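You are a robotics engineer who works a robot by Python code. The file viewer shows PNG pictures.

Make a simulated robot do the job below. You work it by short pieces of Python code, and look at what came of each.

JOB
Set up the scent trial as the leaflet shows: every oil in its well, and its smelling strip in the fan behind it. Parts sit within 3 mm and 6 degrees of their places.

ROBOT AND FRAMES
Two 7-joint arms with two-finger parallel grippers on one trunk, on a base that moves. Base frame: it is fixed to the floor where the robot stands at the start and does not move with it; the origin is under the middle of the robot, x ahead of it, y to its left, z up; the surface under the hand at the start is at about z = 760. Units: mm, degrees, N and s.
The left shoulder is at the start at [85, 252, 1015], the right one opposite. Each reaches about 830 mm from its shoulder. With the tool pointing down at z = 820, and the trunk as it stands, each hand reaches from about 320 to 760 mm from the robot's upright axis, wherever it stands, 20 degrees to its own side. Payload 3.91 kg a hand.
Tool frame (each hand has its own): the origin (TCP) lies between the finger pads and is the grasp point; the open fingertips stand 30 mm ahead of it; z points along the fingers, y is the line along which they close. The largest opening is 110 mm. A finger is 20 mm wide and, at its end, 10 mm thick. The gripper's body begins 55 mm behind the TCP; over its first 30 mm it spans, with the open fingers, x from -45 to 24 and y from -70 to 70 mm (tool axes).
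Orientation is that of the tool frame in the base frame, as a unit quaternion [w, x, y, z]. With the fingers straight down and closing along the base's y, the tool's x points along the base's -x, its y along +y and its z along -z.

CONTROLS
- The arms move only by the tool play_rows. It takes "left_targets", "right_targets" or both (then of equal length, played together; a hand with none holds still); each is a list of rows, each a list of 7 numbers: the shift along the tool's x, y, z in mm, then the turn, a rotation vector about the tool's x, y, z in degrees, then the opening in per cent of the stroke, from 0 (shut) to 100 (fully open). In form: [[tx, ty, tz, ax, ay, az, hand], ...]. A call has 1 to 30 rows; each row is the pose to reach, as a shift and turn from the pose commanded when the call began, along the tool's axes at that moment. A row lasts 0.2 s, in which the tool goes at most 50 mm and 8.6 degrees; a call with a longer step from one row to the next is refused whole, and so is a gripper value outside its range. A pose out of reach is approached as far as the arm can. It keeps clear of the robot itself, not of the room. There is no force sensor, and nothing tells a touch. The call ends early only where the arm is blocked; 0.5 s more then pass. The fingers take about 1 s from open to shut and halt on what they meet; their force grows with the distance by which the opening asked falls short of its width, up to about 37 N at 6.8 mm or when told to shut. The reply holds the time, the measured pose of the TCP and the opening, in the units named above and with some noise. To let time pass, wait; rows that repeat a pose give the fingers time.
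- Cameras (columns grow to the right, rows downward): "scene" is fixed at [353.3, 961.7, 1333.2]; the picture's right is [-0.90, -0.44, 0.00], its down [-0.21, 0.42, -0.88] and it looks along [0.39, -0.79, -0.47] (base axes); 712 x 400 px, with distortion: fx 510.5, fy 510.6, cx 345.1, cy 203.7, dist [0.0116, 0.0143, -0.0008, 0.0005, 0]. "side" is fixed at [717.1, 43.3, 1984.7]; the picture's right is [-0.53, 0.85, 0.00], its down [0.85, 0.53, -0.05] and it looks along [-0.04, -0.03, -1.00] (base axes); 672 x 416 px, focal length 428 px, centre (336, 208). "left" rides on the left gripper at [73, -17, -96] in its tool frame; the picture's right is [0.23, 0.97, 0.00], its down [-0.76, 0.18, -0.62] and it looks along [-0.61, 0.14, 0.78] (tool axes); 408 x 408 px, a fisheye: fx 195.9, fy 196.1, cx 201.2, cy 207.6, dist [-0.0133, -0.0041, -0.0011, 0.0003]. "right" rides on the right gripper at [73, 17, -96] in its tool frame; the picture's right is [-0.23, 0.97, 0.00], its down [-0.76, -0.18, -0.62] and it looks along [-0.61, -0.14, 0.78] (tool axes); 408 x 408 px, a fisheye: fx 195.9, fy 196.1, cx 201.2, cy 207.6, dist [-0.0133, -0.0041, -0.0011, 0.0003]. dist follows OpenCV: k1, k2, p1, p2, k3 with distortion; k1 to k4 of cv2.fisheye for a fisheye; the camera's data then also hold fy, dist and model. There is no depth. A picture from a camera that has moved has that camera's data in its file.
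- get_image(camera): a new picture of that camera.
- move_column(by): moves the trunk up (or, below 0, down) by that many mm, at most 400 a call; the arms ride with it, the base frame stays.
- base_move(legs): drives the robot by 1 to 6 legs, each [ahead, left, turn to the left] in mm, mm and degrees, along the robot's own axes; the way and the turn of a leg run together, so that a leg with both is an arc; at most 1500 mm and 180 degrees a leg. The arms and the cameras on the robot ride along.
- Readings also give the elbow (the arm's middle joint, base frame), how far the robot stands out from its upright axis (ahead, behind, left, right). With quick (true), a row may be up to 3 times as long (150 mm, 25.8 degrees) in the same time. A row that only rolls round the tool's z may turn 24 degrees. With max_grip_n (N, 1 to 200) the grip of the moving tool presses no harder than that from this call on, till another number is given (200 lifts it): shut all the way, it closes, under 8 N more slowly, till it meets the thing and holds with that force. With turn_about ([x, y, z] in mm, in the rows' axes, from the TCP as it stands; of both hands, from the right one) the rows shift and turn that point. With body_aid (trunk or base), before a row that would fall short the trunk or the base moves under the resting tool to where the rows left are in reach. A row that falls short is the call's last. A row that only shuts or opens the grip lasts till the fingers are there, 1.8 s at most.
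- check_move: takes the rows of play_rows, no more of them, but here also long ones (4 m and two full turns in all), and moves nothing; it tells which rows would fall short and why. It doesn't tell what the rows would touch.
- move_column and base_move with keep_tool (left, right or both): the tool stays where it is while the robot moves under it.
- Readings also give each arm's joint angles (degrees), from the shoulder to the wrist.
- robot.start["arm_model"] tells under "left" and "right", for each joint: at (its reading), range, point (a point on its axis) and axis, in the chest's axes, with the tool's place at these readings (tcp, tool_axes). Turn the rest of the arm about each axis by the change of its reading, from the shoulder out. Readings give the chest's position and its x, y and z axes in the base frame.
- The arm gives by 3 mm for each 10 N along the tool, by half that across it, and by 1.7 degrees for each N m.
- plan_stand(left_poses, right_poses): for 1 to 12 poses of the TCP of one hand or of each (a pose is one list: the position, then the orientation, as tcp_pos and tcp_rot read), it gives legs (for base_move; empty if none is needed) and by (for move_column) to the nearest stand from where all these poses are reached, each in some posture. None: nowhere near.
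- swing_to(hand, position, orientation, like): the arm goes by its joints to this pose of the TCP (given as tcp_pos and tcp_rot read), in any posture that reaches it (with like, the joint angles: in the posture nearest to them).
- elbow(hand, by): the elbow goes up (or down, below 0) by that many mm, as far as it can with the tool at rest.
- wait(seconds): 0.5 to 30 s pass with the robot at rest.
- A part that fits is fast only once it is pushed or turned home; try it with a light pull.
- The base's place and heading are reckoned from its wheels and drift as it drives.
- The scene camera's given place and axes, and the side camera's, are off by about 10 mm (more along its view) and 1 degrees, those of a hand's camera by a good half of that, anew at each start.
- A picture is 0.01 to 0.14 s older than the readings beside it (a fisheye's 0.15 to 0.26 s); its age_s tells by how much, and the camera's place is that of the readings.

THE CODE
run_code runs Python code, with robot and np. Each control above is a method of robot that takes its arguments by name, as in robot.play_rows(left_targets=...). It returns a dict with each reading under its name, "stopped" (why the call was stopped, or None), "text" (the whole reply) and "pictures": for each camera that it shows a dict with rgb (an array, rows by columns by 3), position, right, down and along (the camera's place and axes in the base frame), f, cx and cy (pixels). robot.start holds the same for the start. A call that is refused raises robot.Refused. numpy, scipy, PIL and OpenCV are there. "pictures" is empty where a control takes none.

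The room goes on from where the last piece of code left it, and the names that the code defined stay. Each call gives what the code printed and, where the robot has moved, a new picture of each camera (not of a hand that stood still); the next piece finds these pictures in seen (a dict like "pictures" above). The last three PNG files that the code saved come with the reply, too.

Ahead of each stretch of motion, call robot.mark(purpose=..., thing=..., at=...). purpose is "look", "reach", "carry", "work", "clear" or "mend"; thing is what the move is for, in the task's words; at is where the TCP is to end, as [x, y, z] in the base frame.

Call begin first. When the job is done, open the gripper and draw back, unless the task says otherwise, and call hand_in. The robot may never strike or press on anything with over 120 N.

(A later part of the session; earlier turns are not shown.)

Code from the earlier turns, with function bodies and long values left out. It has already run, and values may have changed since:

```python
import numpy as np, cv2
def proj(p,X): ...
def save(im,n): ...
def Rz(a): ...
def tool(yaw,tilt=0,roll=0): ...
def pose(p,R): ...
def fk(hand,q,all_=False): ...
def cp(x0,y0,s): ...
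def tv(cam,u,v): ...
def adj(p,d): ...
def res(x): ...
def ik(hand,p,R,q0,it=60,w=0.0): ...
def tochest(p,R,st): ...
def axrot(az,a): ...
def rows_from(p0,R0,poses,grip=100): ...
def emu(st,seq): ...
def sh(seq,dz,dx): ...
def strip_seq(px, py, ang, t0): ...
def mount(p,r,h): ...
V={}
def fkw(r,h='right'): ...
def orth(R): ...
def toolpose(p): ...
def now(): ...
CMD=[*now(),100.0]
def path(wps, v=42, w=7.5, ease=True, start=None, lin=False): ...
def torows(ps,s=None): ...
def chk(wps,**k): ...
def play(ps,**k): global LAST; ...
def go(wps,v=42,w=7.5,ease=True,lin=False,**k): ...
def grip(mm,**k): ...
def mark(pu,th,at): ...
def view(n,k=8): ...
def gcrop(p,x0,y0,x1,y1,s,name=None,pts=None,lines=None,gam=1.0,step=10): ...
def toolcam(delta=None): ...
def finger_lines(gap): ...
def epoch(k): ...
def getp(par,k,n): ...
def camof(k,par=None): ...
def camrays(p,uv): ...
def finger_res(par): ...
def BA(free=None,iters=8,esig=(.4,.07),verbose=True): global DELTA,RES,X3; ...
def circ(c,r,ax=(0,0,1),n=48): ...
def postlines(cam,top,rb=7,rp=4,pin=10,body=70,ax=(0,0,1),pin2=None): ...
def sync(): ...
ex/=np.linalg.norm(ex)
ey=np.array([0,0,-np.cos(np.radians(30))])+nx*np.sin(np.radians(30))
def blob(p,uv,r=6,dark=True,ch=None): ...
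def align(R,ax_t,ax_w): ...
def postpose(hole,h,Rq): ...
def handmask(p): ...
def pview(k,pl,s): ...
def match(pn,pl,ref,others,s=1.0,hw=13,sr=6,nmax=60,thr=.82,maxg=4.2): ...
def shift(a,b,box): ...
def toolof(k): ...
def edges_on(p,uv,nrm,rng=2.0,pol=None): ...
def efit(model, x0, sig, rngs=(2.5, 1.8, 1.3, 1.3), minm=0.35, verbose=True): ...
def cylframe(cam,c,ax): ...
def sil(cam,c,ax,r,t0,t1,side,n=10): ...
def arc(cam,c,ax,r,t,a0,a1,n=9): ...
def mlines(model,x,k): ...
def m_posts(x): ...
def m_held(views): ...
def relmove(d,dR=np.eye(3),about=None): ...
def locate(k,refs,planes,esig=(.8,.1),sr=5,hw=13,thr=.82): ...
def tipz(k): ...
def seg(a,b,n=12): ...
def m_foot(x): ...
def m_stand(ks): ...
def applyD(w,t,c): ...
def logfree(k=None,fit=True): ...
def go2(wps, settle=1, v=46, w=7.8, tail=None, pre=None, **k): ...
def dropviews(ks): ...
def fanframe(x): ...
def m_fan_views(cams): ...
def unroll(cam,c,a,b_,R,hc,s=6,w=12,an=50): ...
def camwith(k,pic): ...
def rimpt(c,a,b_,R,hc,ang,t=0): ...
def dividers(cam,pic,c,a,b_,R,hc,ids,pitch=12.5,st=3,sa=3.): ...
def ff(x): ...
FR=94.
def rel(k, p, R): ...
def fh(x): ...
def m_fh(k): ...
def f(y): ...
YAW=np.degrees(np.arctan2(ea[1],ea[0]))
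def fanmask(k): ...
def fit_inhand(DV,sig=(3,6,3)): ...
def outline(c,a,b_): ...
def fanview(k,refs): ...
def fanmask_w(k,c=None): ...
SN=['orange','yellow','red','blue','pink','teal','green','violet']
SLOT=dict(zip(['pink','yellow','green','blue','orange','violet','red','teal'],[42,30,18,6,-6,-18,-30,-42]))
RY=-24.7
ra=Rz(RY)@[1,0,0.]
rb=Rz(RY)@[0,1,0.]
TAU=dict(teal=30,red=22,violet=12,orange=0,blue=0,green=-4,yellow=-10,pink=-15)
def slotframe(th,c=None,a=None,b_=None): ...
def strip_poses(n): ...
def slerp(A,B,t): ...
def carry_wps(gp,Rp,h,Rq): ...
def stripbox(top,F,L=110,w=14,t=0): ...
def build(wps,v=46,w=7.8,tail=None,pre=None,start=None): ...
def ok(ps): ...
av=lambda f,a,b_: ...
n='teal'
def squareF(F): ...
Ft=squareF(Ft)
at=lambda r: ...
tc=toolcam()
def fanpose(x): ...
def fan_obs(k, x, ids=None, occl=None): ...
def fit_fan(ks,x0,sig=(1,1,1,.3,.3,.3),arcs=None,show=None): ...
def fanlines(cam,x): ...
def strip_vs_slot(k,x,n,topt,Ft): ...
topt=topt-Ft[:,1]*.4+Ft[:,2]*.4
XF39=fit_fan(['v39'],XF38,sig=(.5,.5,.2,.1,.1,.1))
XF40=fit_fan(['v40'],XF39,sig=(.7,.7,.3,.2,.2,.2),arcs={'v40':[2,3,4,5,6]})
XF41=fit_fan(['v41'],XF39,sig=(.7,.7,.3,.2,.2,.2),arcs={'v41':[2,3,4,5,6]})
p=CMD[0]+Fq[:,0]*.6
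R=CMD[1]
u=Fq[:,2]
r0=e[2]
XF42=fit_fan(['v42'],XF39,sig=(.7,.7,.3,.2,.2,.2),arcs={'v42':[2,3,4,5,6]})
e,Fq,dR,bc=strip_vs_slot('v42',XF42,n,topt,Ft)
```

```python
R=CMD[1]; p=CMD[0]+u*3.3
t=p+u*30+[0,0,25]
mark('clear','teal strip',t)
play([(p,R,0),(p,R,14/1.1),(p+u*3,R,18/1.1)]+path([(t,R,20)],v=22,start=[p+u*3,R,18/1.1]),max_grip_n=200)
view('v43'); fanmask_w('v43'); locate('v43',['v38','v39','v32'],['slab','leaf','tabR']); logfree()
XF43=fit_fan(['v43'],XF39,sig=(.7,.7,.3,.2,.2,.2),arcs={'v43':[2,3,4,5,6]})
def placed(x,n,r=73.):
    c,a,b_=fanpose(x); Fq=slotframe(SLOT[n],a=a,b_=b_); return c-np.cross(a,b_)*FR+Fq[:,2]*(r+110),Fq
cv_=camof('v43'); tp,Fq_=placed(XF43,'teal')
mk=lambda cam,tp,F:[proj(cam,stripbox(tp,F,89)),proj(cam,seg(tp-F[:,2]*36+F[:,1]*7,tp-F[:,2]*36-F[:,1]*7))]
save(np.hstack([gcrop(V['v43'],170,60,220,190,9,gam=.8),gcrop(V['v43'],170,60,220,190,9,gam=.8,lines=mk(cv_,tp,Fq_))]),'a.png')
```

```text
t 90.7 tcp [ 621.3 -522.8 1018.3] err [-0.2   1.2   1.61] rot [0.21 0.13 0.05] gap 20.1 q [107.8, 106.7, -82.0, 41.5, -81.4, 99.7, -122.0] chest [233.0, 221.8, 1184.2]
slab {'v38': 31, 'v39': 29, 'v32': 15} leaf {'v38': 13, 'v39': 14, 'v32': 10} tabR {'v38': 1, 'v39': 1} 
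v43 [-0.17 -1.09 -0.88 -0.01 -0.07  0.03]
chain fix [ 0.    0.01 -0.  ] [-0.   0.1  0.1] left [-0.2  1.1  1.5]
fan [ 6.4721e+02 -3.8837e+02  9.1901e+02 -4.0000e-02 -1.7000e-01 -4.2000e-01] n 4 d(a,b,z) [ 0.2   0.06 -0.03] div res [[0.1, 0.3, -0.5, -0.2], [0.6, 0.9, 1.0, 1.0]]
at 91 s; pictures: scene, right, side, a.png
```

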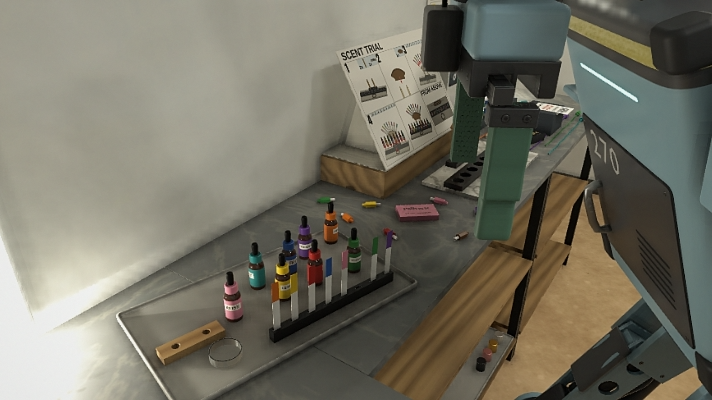

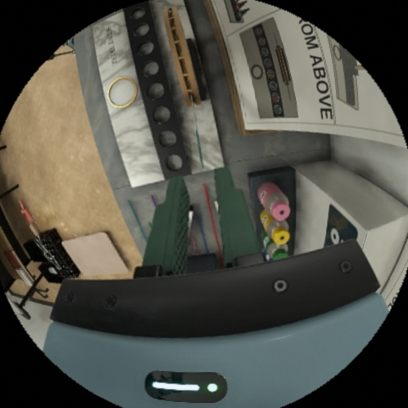

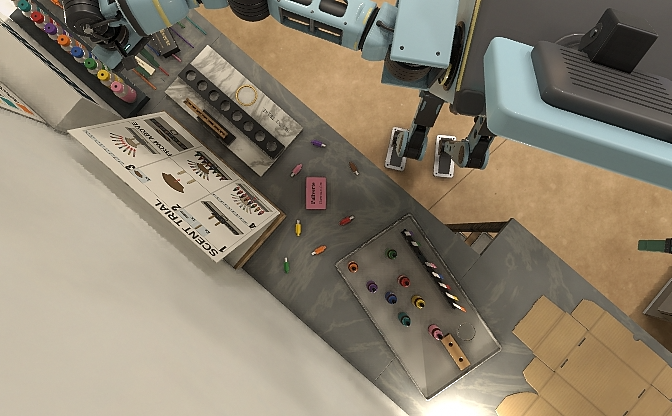

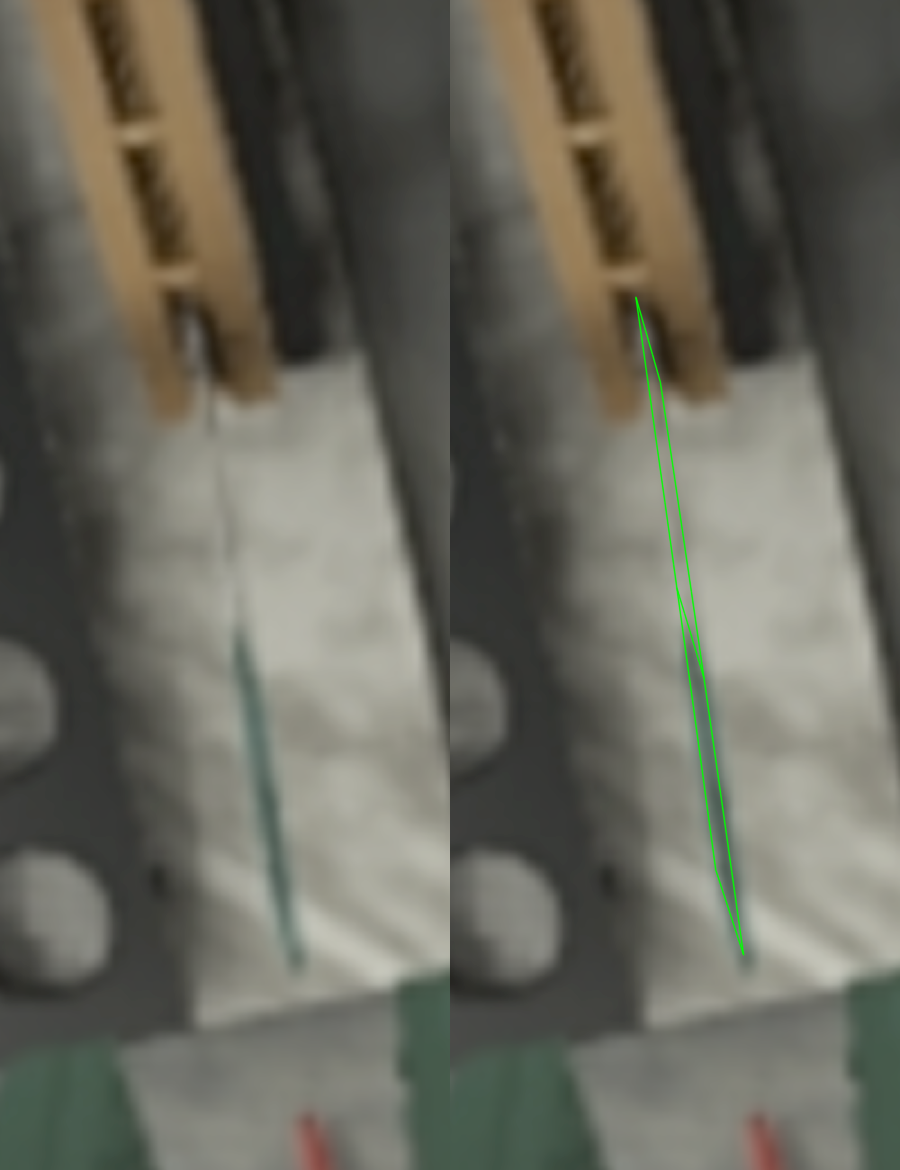

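```python
def boxpts(lo,hi,st=8):
    ax=[np.linspace(l,h,max(2,int(np.ceil((h-l)/st))+1)) for l,h in zip(lo,hi)]; G=np.stack(np.meshgrid(*ax,indexing='ij'),-1).reshape(-1,3)
    on=((G==np.array(lo))|(G==np.array(hi))).any(1); return G[on]
BODY=np.vstack([boxpts([-24,-70,-112],[24,70,-55],10),boxpts([-50,-18,-135],[-24,18,-80],10),boxpts([56,-2,-118],[94,34,-80],10),boxpts([-42,-42,-150],[42,42,-112],14),boxpts([-52,-52,-240],[52,52,-150],18)])
def handpts(g):
    P=[BODY]
    for s in(-1,1):
        for lo,hi in[([-10,g/2,10],[10,g/2+10,30]),([-10,g/2,-55],[10,g/2+17,10])]:
            q=boxpts(lo,hi,6); q[:,1]*=s; P.append(q)
    return np.vstack(P)
def dbox(P,c,F,h): return np.linalg.norm(np.maximum(np.abs((P-c)@F)-h,0),axis=1)
def dcyl(P,c,r,z0,z1): return np.hypot(np.maximum(np.hypot(P[:,0]-c[0],P[:,1]-c[1])-r,0),np.maximum(np.maximum(P[:,2]-z1,z0-P[:,2]),0))
OBS={}
LN=np.cross(ex,ey); LF=np.array([ex,ey,LN]).T
OBS['leaflet']=lambda P:dbox(P,X3['LTL']+ex*213+ey*152+LN*40*np.sign(LN[0]),LF,np.array([217,156,40]))
OBS['riser']=lambda P:dbox(P,np.array([815,-328,797.]),Rz(-9.6),np.array([95,216,36]))
OBS['shelf']=lambda P:dbox(P,np.array([740,-800,950.]),Rz(-9.6),np.array([105,185,200]))
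OBS['table']=lambda P:P[:,2]-764
def dfan(P):
    q=(P-(np.array(XF43[:3])-[0,0,FR]))@Rz(YAW); r=np.hypot(q[:,1],np.maximum(q[:,2],0))
    return np.linalg.norm(np.c_[np.maximum(np.abs(q[:,0])-8,0),np.maximum(np.maximum(r-FR,np.abs(q[:,1])-73),0)],axis=1)
OBS['fan']=dfan
def stripobs(tp,F): return lambda P:dbox(P,tp-F[:,2]*55,F,np.array([2,7.5,55]))
def botobs(c,z0=765): return lambda P:np.minimum.reduce([dcyl(P,c,15,z0,z0+52),dcyl(P,c,11.5,z0,z0+70),dcyl(P,c,5.5,z0,z0+92)])
BN=['pink','yellow','green','blue','orange','violet','red','teal']
for k in BN: OBS['b_'+k]=botobs(X3[k].copy())
S00={k:np.array([721.2,444.3,875.0])-rb*34.05*i+ra*4.7 for i,k in enumerate(SN)}
for k in SN: OBS['s_'+k]=stripobs(S00[k]-ra*1.5,Rz(RY))
OBS['s_teal']=stripobs(*placed(XF43,'teal'))
def clearance(ps,held=None,skip=(),start=None):
    s=start or CMD; Q=[tuple(s)]+list(ps); best={}
    for A,B in zip(Q[:-1],Q[1:]):
        for t in(.33,.66,1):
            p=A[0]+(B[0]-A[0])*t; R=slerp(A[1],B[1],t); H=handpts(max((A[2]+(B[2]-A[2])*t)*1.1,held[1] if held else 0))@R.T+p
            for nm,f in OBS.items():
                if nm in skip: continue
                best[nm]=min(best.get(nm,999),f(H).min())
                if held and nm!='table': best['held/'+nm]=min(best.get('held/'+nm,999),f(held[0]@R.T+p).min())
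    return {k:round(float(v),1) for k,v in sorted(best.items(),key=lambda kv:kv[1])[:5]}
def strip_pick(n):
    Rp=tool(RY-90,TAU[n]); return S00[n]-[0,0,12]-Rp[:,2]*20,Rp
def reach_strip(n,dry=False):
    gp,Rp=strip_pick(n); R=CMD[1]; p=CMD[0]
    for x1,z1,f1,x2,z2,f2 in [(715,1000,.35,700,965,.7),(720,990,.25,710,960,.6),(740,985,.2,715,960,.5),(690,1010,.4,690,970,.75),(740,1020,.5,720,980,.8)]:
        w=[]
        if p[1]<-330: w.append(([672,max(p[1]+150,-300),max(p[2],1030)],slerp(R,Rp,f1*.4)))
        w+=[([x1,-80,z1],slerp(R,Rp,f1)),([(x2+gp[0])/2+10,gp[1]-130,z2],slerp(R,Rp,(f2+1)/2)),(gp+[0,-3,48],Rp,18)]
        ps=build(w,tail=(gp,Rp,16,17)); t_=ok(ps)
        if 'every' in t_: break
        print(t_[:160])
    else: return False
    cl=clearance(ps); print(len(ps),cl)
    if dry or min(cl.values())<2.5: return False
    mark('reach',n+' strip',gp); play(ps+[ps[-1]]); return True
def vname(): return 'v%d'%(max(int(k[1:]) for k in V if k[0]=='v')+1)
def show_pick(n):
    k=vname(); view(k); logfree(); cam=camof(k); gp,Rp=strip_pick(n); pt,Rt=toolof(k); print(k,'hand vs plan',((pt-gp)@Rz(RY)).round(2))
    save(np.hstack([gcrop(V[k],160,70,240,250,6,gam=.7),gcrop(V[k],160,70,240,250,6,gam=.7,lines=[proj(cam,stripbox(S00[n],Rz(RY),88))])]),'a.png'); return k
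n='red'
if reach_strip(n): kp=show_pick(n)
```

```text
25 {'s_red': 4.4, 'shelf': 7.5, 's_yellow': 11.1, 's_blue': 13.4, 's_teal': 23.8}
t 96.5 tcp [700.7 386.7 881.5] err [ 0.54 -0.55 -0.07] rot [ 0.08 -0.14 -0.01] gap 15.5 q [103.8, -3.8, -98.3, 49.3, -87.8, 100.0, 10.8] chest [234.3, 223.1, 1183.4]
chain fix [ 0.   -0.01 -0.01] [ 0.1 -0.   0. ] left [ 0.4 -0.5 -0.1]
v44 hand vs plan [ 0.72 -0.27 -0.07]
at 97 s; pictures: scene, right, side, a.png
```

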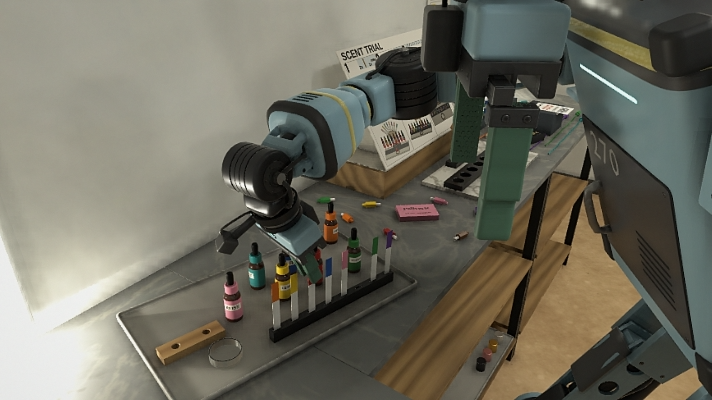

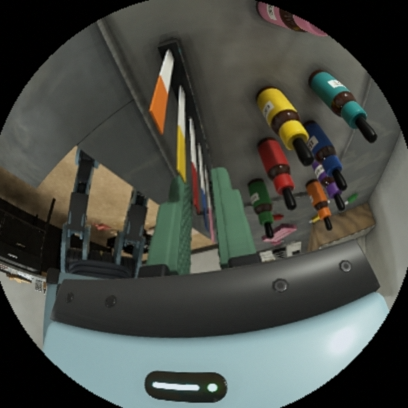

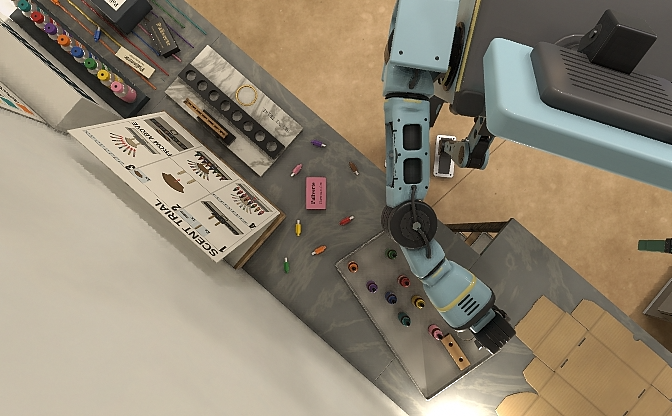

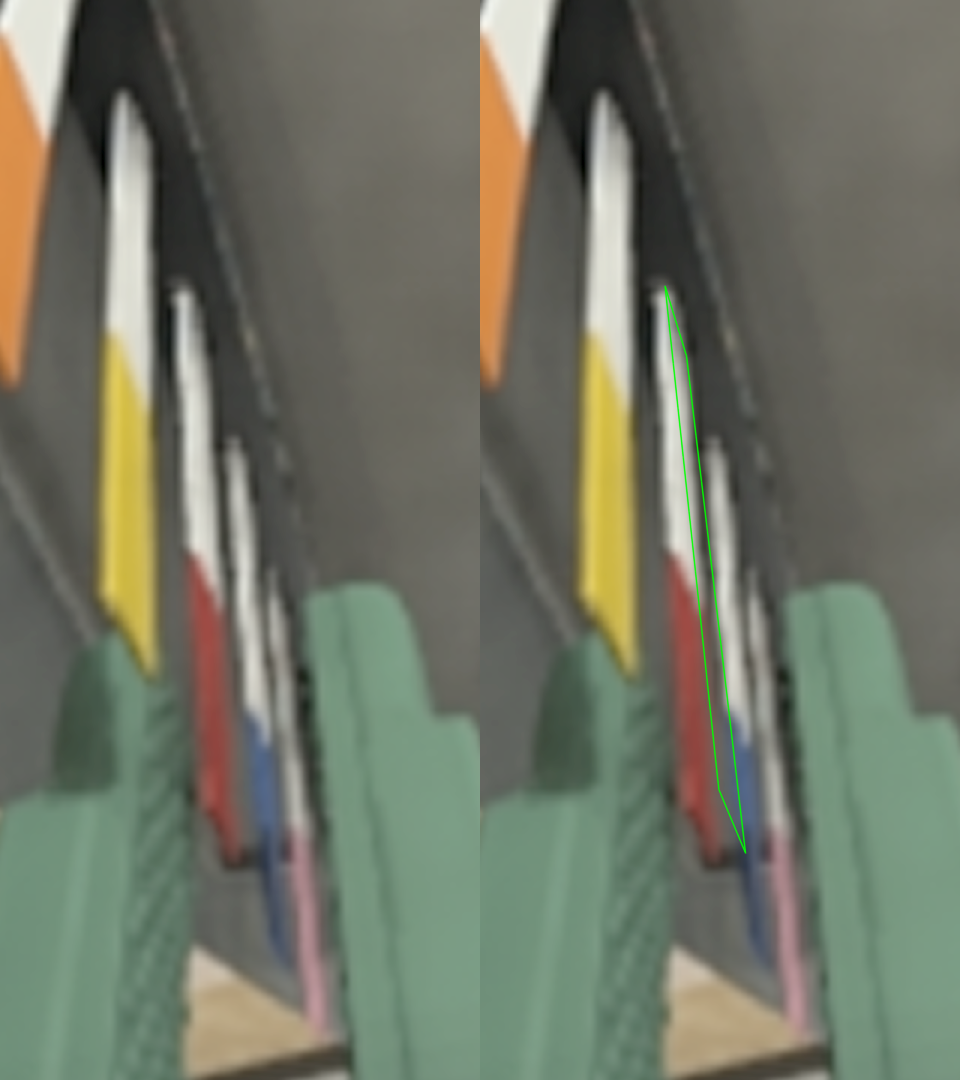

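```python
XFAN=XF43.copy(); XFAN[5]=0.0
def heldstrip(topt,Ft): return (np.array([topt-Ft[:,2]*z+Ft[:,1]*s for z in np.linspace(30,110,12) for s in(-7,0,7)]),0)
def take_strip(n,kp,da=0.):
    global topt,Ft
    pt,Rt=toolof(kp); gp,Rp=strip_pick(n); sh=-(pt-gp)@ra+da; R=CMD[1]; p=CMD[0]+ra*sh
    Ft=squareF(Rt.T@Rz(RY)); topt=Rt.T@(S00[n]-pt); topt[1]=0; topt=topt-Ft[:,1]*.4+Ft[:,2]*.4
    tp,Fq=placed(XFAN,n,0); Rq=Fq@Ft.T; at=lambda r:tp+Fq[:,2]*r-Rq@topt; h=at(101)
    cl0=[(p,R,7/1.1),(p,R,0),(p,R,0)]; pre=path([(p+[0,0,14],R),(p+[0,0,32],R)],v=13,ease=False,start=[p,R,0])
    OBS.pop('s_'+n,None)
    for x1,z1,f1,z0 in [(705,1005,.6,995),(720,990,.7,985),(735,1000,.5,990),(690,1015,.6,1000),(745,985,.75,980)]:
        w=[(p+[0,0,85]-ra*20,R),([min(p[0]+5,690),min(p[1]-130,200),z0],slerp(R,Rq,.25)),([x1,-70,z1],slerp(R,Rq,f1))]
        e=at(125)
        if e[1]<-380: w.append(([665,-280,max(1040,e[2]-15)],slerp(R,Rq,.9)))
        if e[1]<-470: w.append(([640,-420,1055],Rq))
        if e[1]>-380: w[-1]=([x1,e[1]+190,max(z1,e[2]-10)],w[-1][1])
        w.append((e,Rq)); ps=build(w,pre=pre,tail=(h,Rq,None,11)); t_=ok(ps)
        if 'every' in t_: break
        print(t_[:160])
    else: return False
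    cl=clearance(ps,heldstrip(topt,Ft),start=[p,R,0]); print(len(ps),cl)
    if min(cl.values())<5: return False
    mark('reach',n+' strip',p); play(cl0)
    mark('carry',n+' strip',at(73)); play(ps+[ps[-1]]*2); return True
FANV=['v32','v33','v28','v38','v39','v43']
def nearest(k,pool,m=3):
    return sorted(pool,key=lambda j:np.linalg.norm(V[j]['position']-V[k]['position'])+200*np.linalg.norm(V[j]['along']-V[k]['along']))[:m]
def fan_ids(n,inserted):
    i=list(SLOT).index(n)   # slot i lies between dividers i and i+1
    return [j for j in range(1,8) if j<=i-(1 if inserted else 0)]
def look_slot(n,inserted=False,keep=True,ids=None):
    global XK,e,Fq,dR,bc
    k=vname(); view(k); fanmask_w(k); locate(k,nearest(k,FANV),['slab','leaf','tabR','tabM'])
    if keep: FANV.append(k)
    XK=fit_fan([k],XFAN,sig=(.6,.6,.2,.15,.15,.15),arcs={k:fan_ids(n,inserted) if ids is None else ids}); e,Fq,dR,bc=strip_vs_slot(k,XK,n,topt,Ft)
    u,v=proj(tc,topt-Ft[:,2]*110).astype(int); bd=proj(tc,seg(topt-Ft[:,2]*36+Ft[:,1]*7-Ft[:,0]*3,topt-Ft[:,2]*36+Ft[:,1]*7+Ft[:,0]*3))
    B=(u-22,v-40,u+24,max(v+50,182)); s=1100/(B[3]-B[1])
    save(np.hstack([gcrop(V[k],*B,s,gam=.8),gcrop(V[k],*B,s,gam=.8,lines=fanlines(camof(k),XK)+[(proj(tc,stripbox(topt,Ft)),(255,0,0)),(bd,(255,0,0))])]),'a.png'); print('crop',B,round(s,2))
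    return k
if take_strip(n,kp,-.3): logfree(); kh=look_slot(n)
```

```text
29 {'held/s_blue': 1.0, 'held/s_teal': 6.7, 'held/fan': 7.0, 'held/s_pink': 8.3, 's_yellow': 11.6}
at 97 s; pictures: scene, side
```

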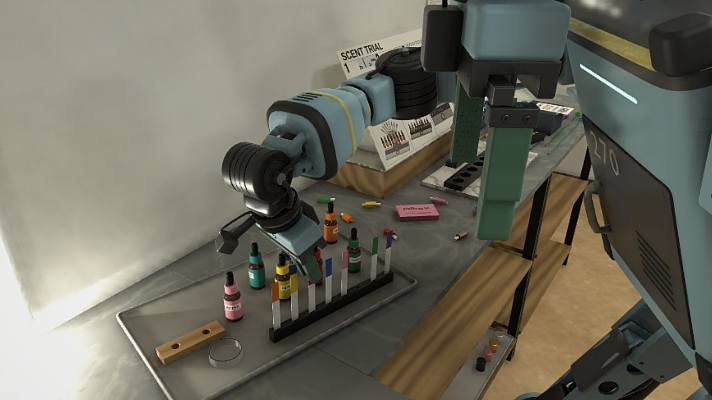

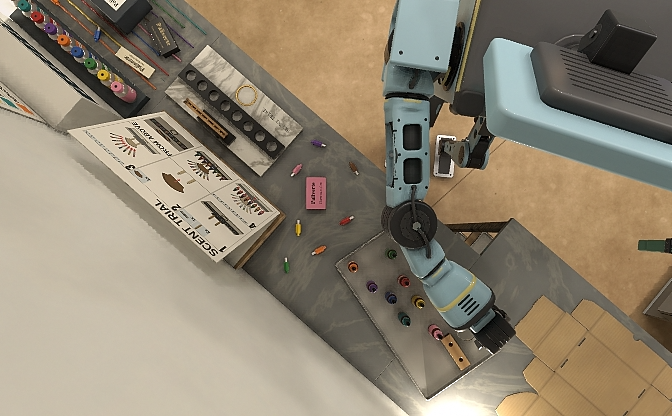

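```python
def take_strip(n,kp,da=0.):
    global topt,Ft
    pt,Rt=toolof(kp); gp,Rp=strip_pick(n); sh=-(pt-gp)@ra+da; R=CMD[1]; p=CMD[0]+ra*sh
    Ft=squareF(Rt.T@Rz(RY)); topt=Rt.T@(S00[n]-pt); topt[1]=0; topt=topt-Ft[:,1]*.4+Ft[:,2]*.4
    tp,Fq=placed(XFAN,n,0); Rq=Fq@Ft.T; at=lambda r:tp+Fq[:,2]*r-Rq@topt; h=at(101)
    cl0=[(p,R,7/1.1),(p,R,0),(p,R,0)]; pre=path([(p+[0,0,14],R),(p+[0,0,32],R)],v=13,ease=False,start=[p,R,0])
    OBS.pop('s_'+n,None)
    lift=122 if any('s_'+k in OBS and S00[k][1]<S00[n][1] and k in RACK for k in SN) else 80
    for x1,z1,f1 in [(705,1005,.6),(720,995,.7),(735,1000,.5),(690,1015,.6),(745,985,.75)]:
        w=[(p+[0,0,lift]-rb*(6 if lift>100 else 25),R),([min(p[0]+15,700),min(p[1]-130,190),1008 if lift>100 else 995],slerp(R,Rq,.25)),([x1,-70,z1],slerp(R,Rq,f1))]
        e=at(122)
        if e[1]<-380: w.append(([665,-280,max(1040,e[2]-15)],slerp(R,Rq,.9)))
        if e[1]<-470: w.append(([640,-420,1055],Rq))
        if e[1]>-380: w[-1]=([x1,e[1]+190,max(z1,e[2]-20)],w[-1][1])
        w.append((e,Rq)); ps=build(w,pre=pre,tail=(h,Rq,None,11)); t_=ok(ps)
        if 'every' in t_: break
        print(t_[:160])
    else: return False
    cl=clearance(ps,heldstrip(topt,Ft),start=[p,R,0]); print(len(ps),cl)
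    if min(cl.values())<5: return False
    mark('reach',n+' strip',p); play(cl0); RACK.remove(n)
    mark('carry',n+' strip',at(73)); play(ps+[ps[-1]]*2); return True
RACK=[k for k in SN if k!='teal']
if take_strip(n,kp,-.3): logfree(); kh=look_slot(n)
```

```text
28 {'held/s_teal': 6.7, 'held/fan': 7.0, 'held/s_blue': 8.6, 's_yellow': 11.6, 's_blue': 13.5}
t 97.5 tcp [699.5 387.  881.2] err [ 0.11 -0.61 -0.33] rot [-0.03 -0.14 -0.04] gap 0.1 q [103.8, -3.7, -98.3, 49.6, -87.8, 100.0, 11.1] chest [234.2, 223.0, 1183.4]
t 103.8 tcp [ 628.1 -491.4 1017.6] err [-1.11 -2.78  0.66] rot [ 0.05  0.31 -0.1 ] gap 0.1 q [110.6, 112.7, -84.1, 60.2, -83.9, 96.8, -109.3] chest [233.3, 221.6, 1186.6]
chain fix [ 0.    0.02 -0.01] [-0.1 -0.1  0.1] left [-1.  -2.7  0.6]
slab {'v43': 36, 'v39': 30, 'v38': 29} leaf {'v43': 16, 'v39': 12, 'v38': 12} tabR {'v43': 1, 'v39': 3, 'v38': 3} tabM {} 
v45 [ 1.6   0.82 -0.36  0.06 -0.16  0.01]
fan [ 6.4715e+02 -3.8801e+02  9.1900e+02 -6.0000e-02 -1.6000e-01 -3.5000e-01] n 4 d(a,b,z) [-0.12  0.34 -0.01] div res [[0.2, -0.1, -0.3, -0.3], [0.6, 1.0, 1.0, 1.1]]
v45 end (a, across, radius) [  1.29  -1.51 102.15] turn [-0.1  -0.27 -0.15]
crop (np.int64(169), np.int64(71), np.int64(215), 182) 9.91
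at 104 s; pictures: scene, right, side, a.png
```

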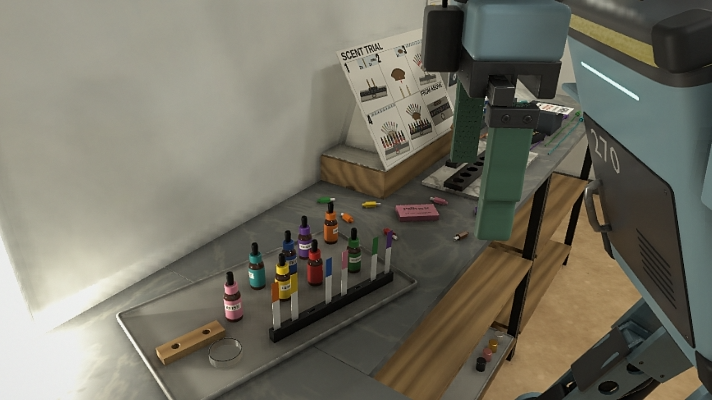

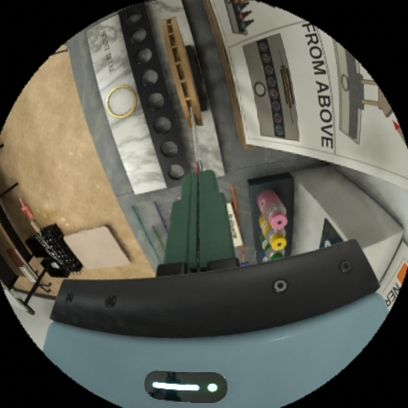

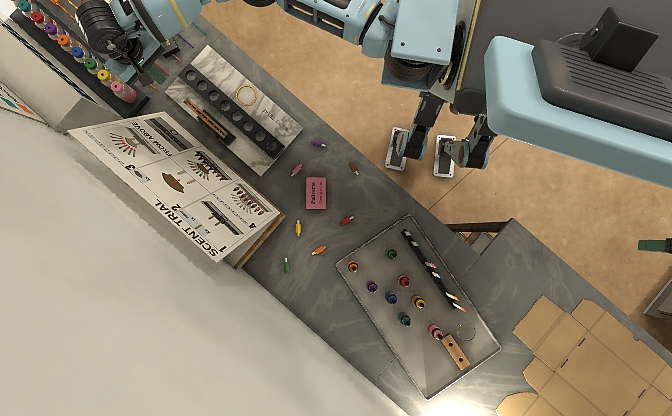

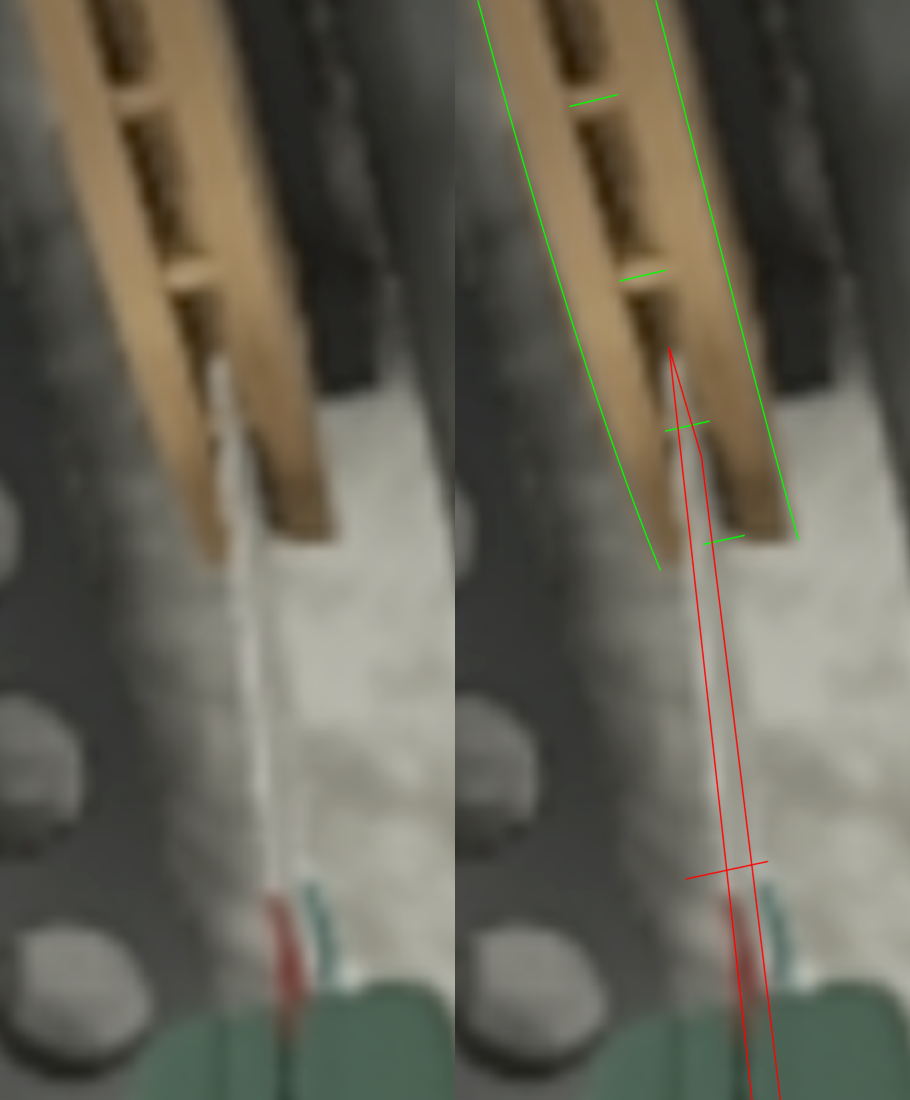

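```python
def enter(n,da=0.,db=0.,dr=0.):
    global topt,e
    topt=topt+Ft[:,1]*db+Ft[:,2]*dr; e=e+[da-.25,db,dr]
    p,R=relmove(-Fq[:,0]*e[0]-Fq[:,1]*e[1],dR,about=bc); u=Fq[:,2]; r0=e[2]
    mark('carry',n+' strip',p-u*(r0-73))
    play([(p-u*(r0-r),R,0) for r in(r0-2,96.5,93.5,90.5,88,88,88)])
    return look_slot(n,True,False)
def home(n,da=0.,db=0.):
    p=CMD[0]-Fq[:,0]*(e[0]-.25+da)*.8-Fq[:,1]*(e[1]+db)*.8; R=CMD[1]; u=Fq[:,2]; r0=e[2]
    mark('work',n+' strip',p-u*(r0-73))
    play([(p-u*(r0-r),R,0) for r in(84,79.5,75.5,72.5,71,71)])
    return look_slot(n,True,False)
def release(n):
    global XFAN
    R=CMD[1]; u=Fq[:,2]; p=CMD[0]+u*1.0; t=p+u*34+[0,0,14]
    mark('clear',n+' strip',t)
    play([(p,R,13/1.1),(p+u*4,R,18/1.1)]+path([(t,R,20)],v=22,start=[p+u*4,R,18/1.1]))
    k=vname(); view(k); fanmask_w(k); locate(k,nearest(k,FANV),['slab','leaf','tabR','tabM']); FANV.append(k)
    x=fit_fan([k],XFAN,sig=(.6,.6,.2,.15,.15,.15),arcs={k:fan_ids(n,True)}); OBS['s_'+n]=stripobs(*placed(x,n)); cam=camof(k)
    u_,v_=proj(cam,placed(x,n)[0]).astype(int); B=(u_-35,max(v_-115,0),u_+35,v_+35); s=1100/(B[3]-B[1])
    save(np.hstack([gcrop(V[k],*B,s,gam=.8),gcrop(V[k],*B,s,gam=.8,lines=sum([mk(cam,*placed(x,q)) for q in SLOT if q not in RACK],[]))]),'b.png'); return k
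k=enter(n,.3,-.3,.4)
```

```text
t 105.3 tcp [ 628.6 -479.5 1005.2] err [-0.34  0.01 -0.15] rot [-0.1  -0.31  0.16] gap 0.1 q [111.3, 114.8, -86.8, 65.1, -82.7, 93.9, -106.9] chest [233.3, 221.7, 1186.6]
slab {'v45': 35, 'v39': 29, 'v43': 27} leaf {'v45': 22, 'v39': 15, 'v43': 19} tabR {'v45': 2, 'v39': 1, 'v43': 1} tabM {} 
v46 [ 0.32 -0.52 -0.25  0.08 -0.05 -0.03]
fan [ 6.4721e+02 -3.8784e+02  9.1901e+02 -6.0000e-02 -1.7000e-01 -2.1000e-01] n 3 d(a,b,z) [-0.09  0.52 -0.  ] div res [[0.1, -0.3, -0.4], [0.9, 1.4, 1.5]]
v46 end (a, across, radius) [-0.5   0.5  86.96] turn [ 0.05  0.42 -0.31]
crop (np.int64(169), np.int64(71), np.int64(215), 182) 9.91
at 105 s; pictures: scene, right, side, a.png
```

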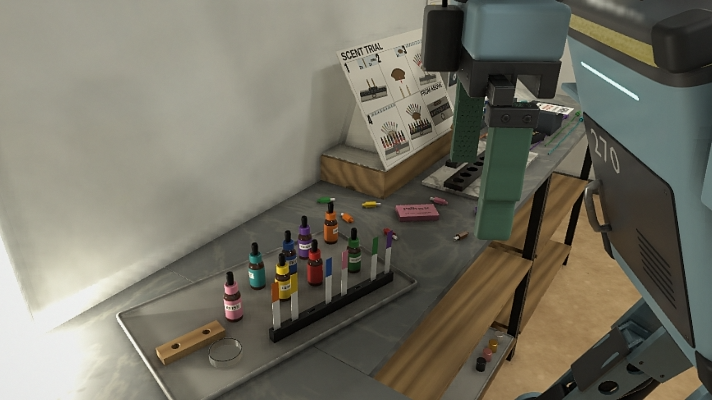

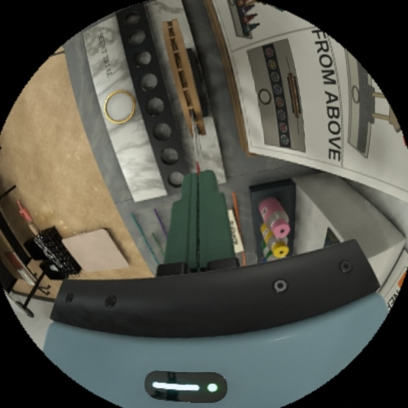

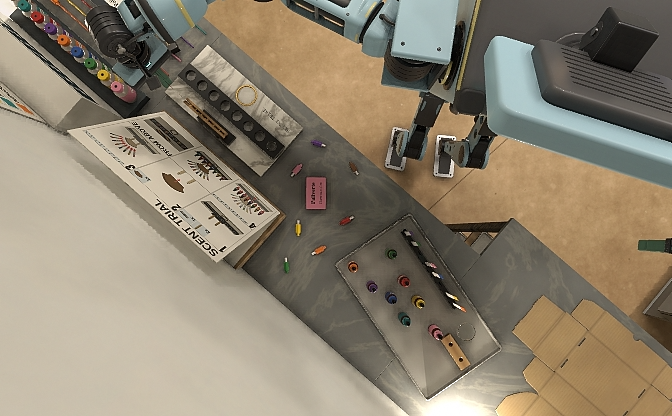

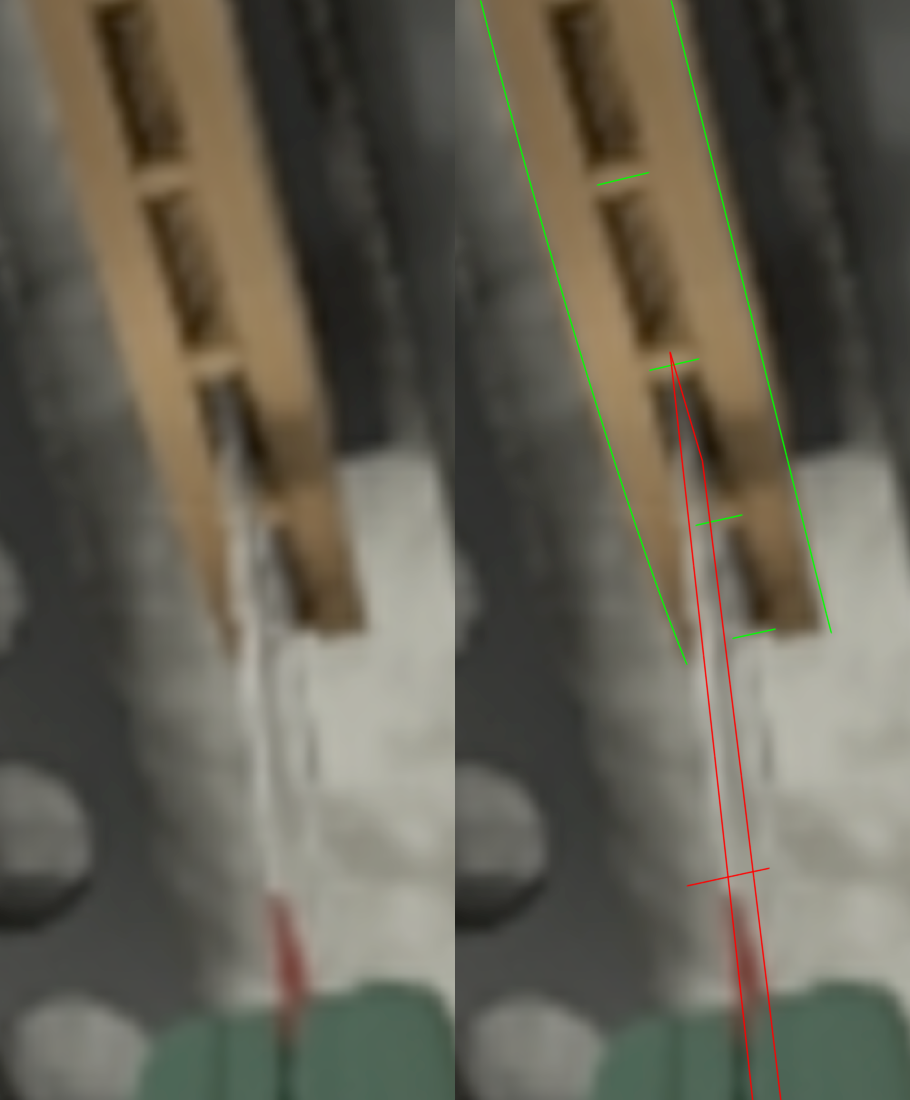

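```python
k=home(n,.3,0)
if e[2]<74.3: release(n)
```

```text
t 106.6 tcp [ 630.2 -475.2  993.6] err [-0.43 -3.07  2.27] rot [-0.2  -0.32  0.1 ] gap 0.1 q [111.6, 115.3, -89.2, 67.3, -82.0, 91.6, -105.4] chest [233.1, 221.5, 1186.6]
slab {'v45': 36, 'v39': 26, 'v43': 29} leaf {'v45': 21, 'v39': 15, 'v43': 18} tabR {'v45': 4, 'v39': 3, 'v43': 1} tabM {} 
v47 [ 0.13  1.34 -0.5   0.17 -0.09  0.02]
fan [ 6.4743e+02 -3.8792e+02  9.1900e+02 -6.0000e-02 -1.7000e-01 -1.4000e-01] n 3 d(a,b,z) [ 0.14  0.47 -0.01] div res [[0.1, -0.2, -0.4], [1.0, 1.6, 1.6]]
v47 end (a, across, radius) [-0.33  0.23 73.33] turn [ 0.05  0.48 -0.27]
crop (np.int64(169), np.int64(71), np.int64(215), 182) 9.91
t 108.5 tcp [ 627.8 -490.1 1035.1] err [ 0.27 -0.79 -0.49] rot [ 0.2  -0.2   0.16] gap 19.9 q [109.7, 113.1, -80.0, 60.8, -84.6, 99.2, -108.8] chest [233.2, 221.9, 1185.0]
slab {'v45': 37, 'v43': 32, 'v39': 29} leaf {'v45': 18, 'v43': 15, 'v39': 12} tabR {'v45': 1, 'v43': 1} tabM {} 
v48 [ 0.55  0.01  0.68  0.08 -0.05 -0.03]
fan [ 6.4746e+02 -3.8812e+02  9.1901e+02 -5.0000e-02 -1.7000e-01 -1.0000e-01] n 3 d(a,b,z) [ 0.21  0.29 -0.  ] div res [[0.2, -0.2, -0.5], [0.7, 1.1, 1.0]]
at 109 s; pictures: scene, right, side, a.png, b.png
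```

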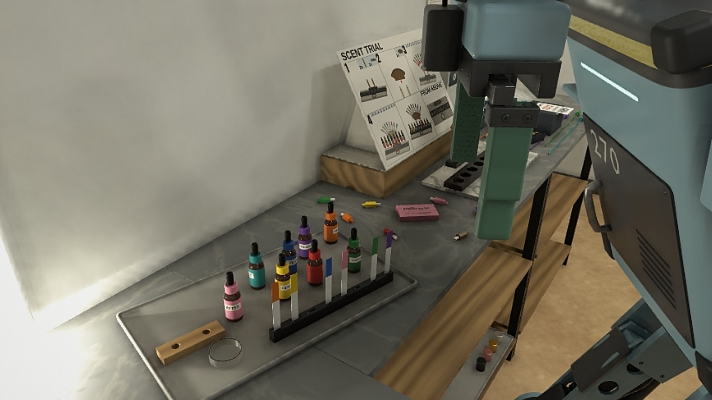

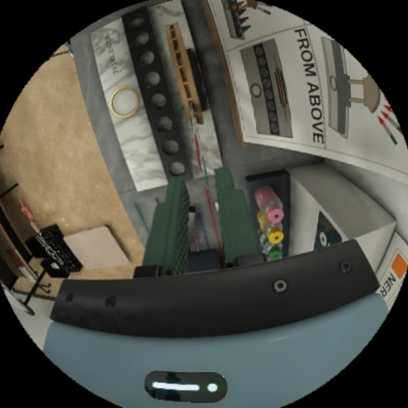

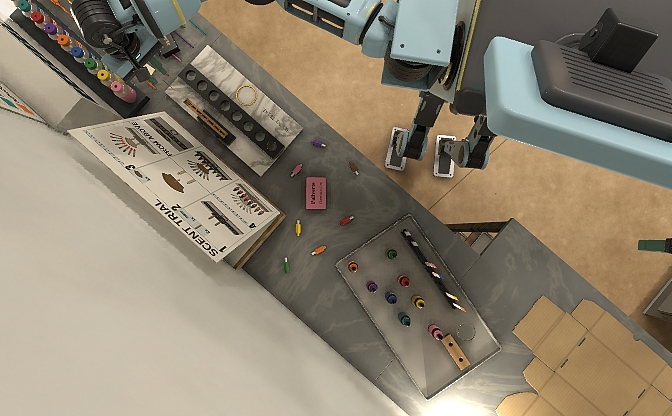

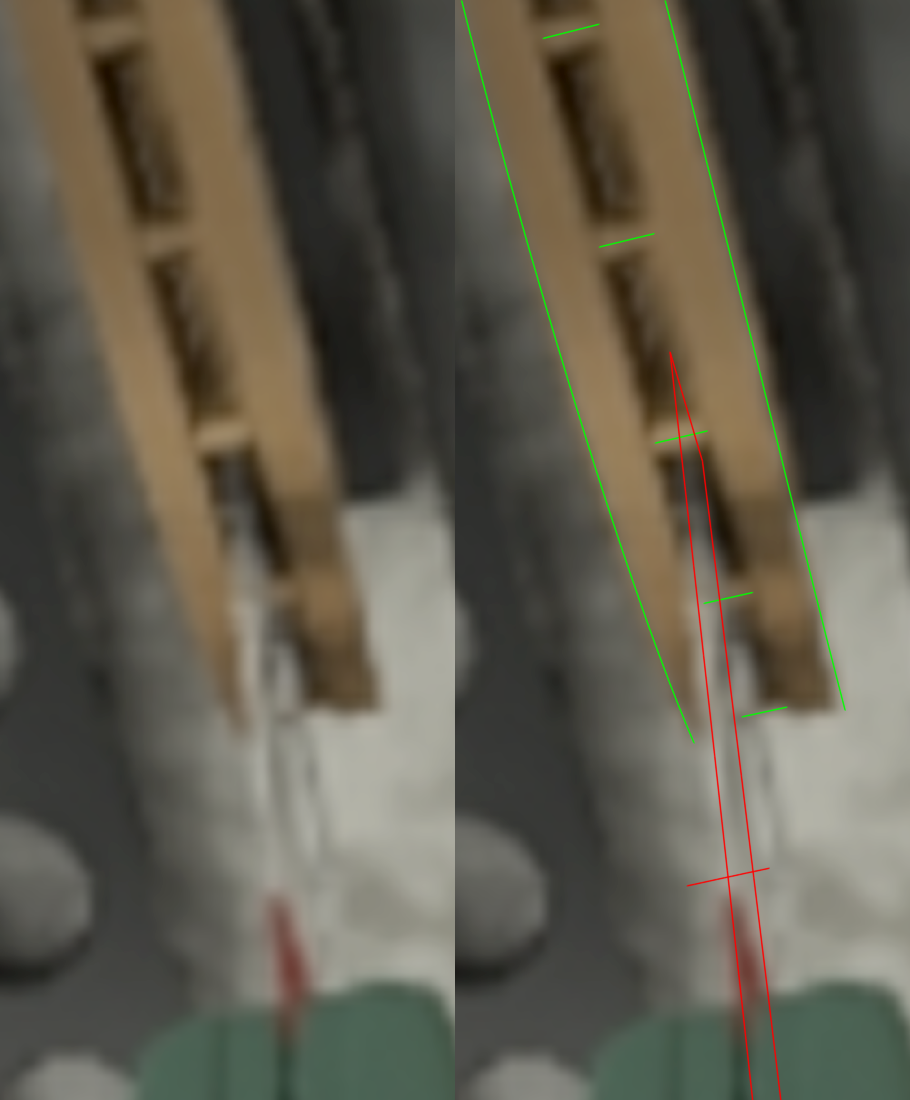

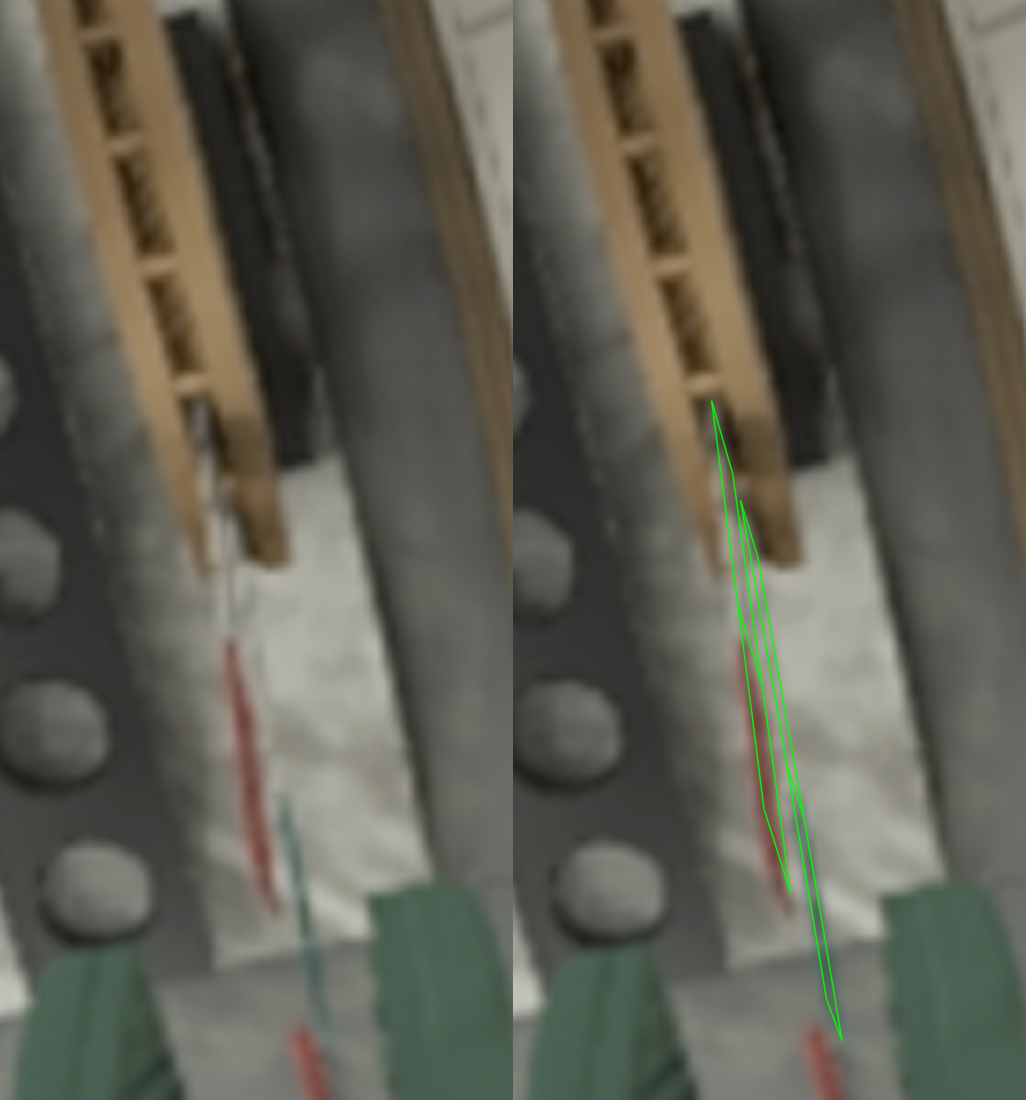

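```python
import inspect
n='violet'
if reach_strip(n): kp=show_pick(n)
```

```text
21 {'s_violet': 4.4, 's_green': 14.3, 's_red': 18.9, 'b_green': 40.0, 's_teal': 42.5}
t 113.3 tcp [627.2 228.1 880.8] err [-0.42 -1.48 -1.74] rot [-0.19 -0.06  0.1 ] gap 16.0 q [97.7, 33.2, -90.7, 110.8, -98.3, 96.2, 35.2] chest [235.1, 222.1, 1182.2]
chain fix [-0.02 -0.    0.01] [-0.1 -0.1 -0.3] left [-0.4 -1.4 -1.5]
v49 hand vs plan [ 0.24 -1.52 -1.74]
at 113 s; pictures: scene, right, side, a.png
```

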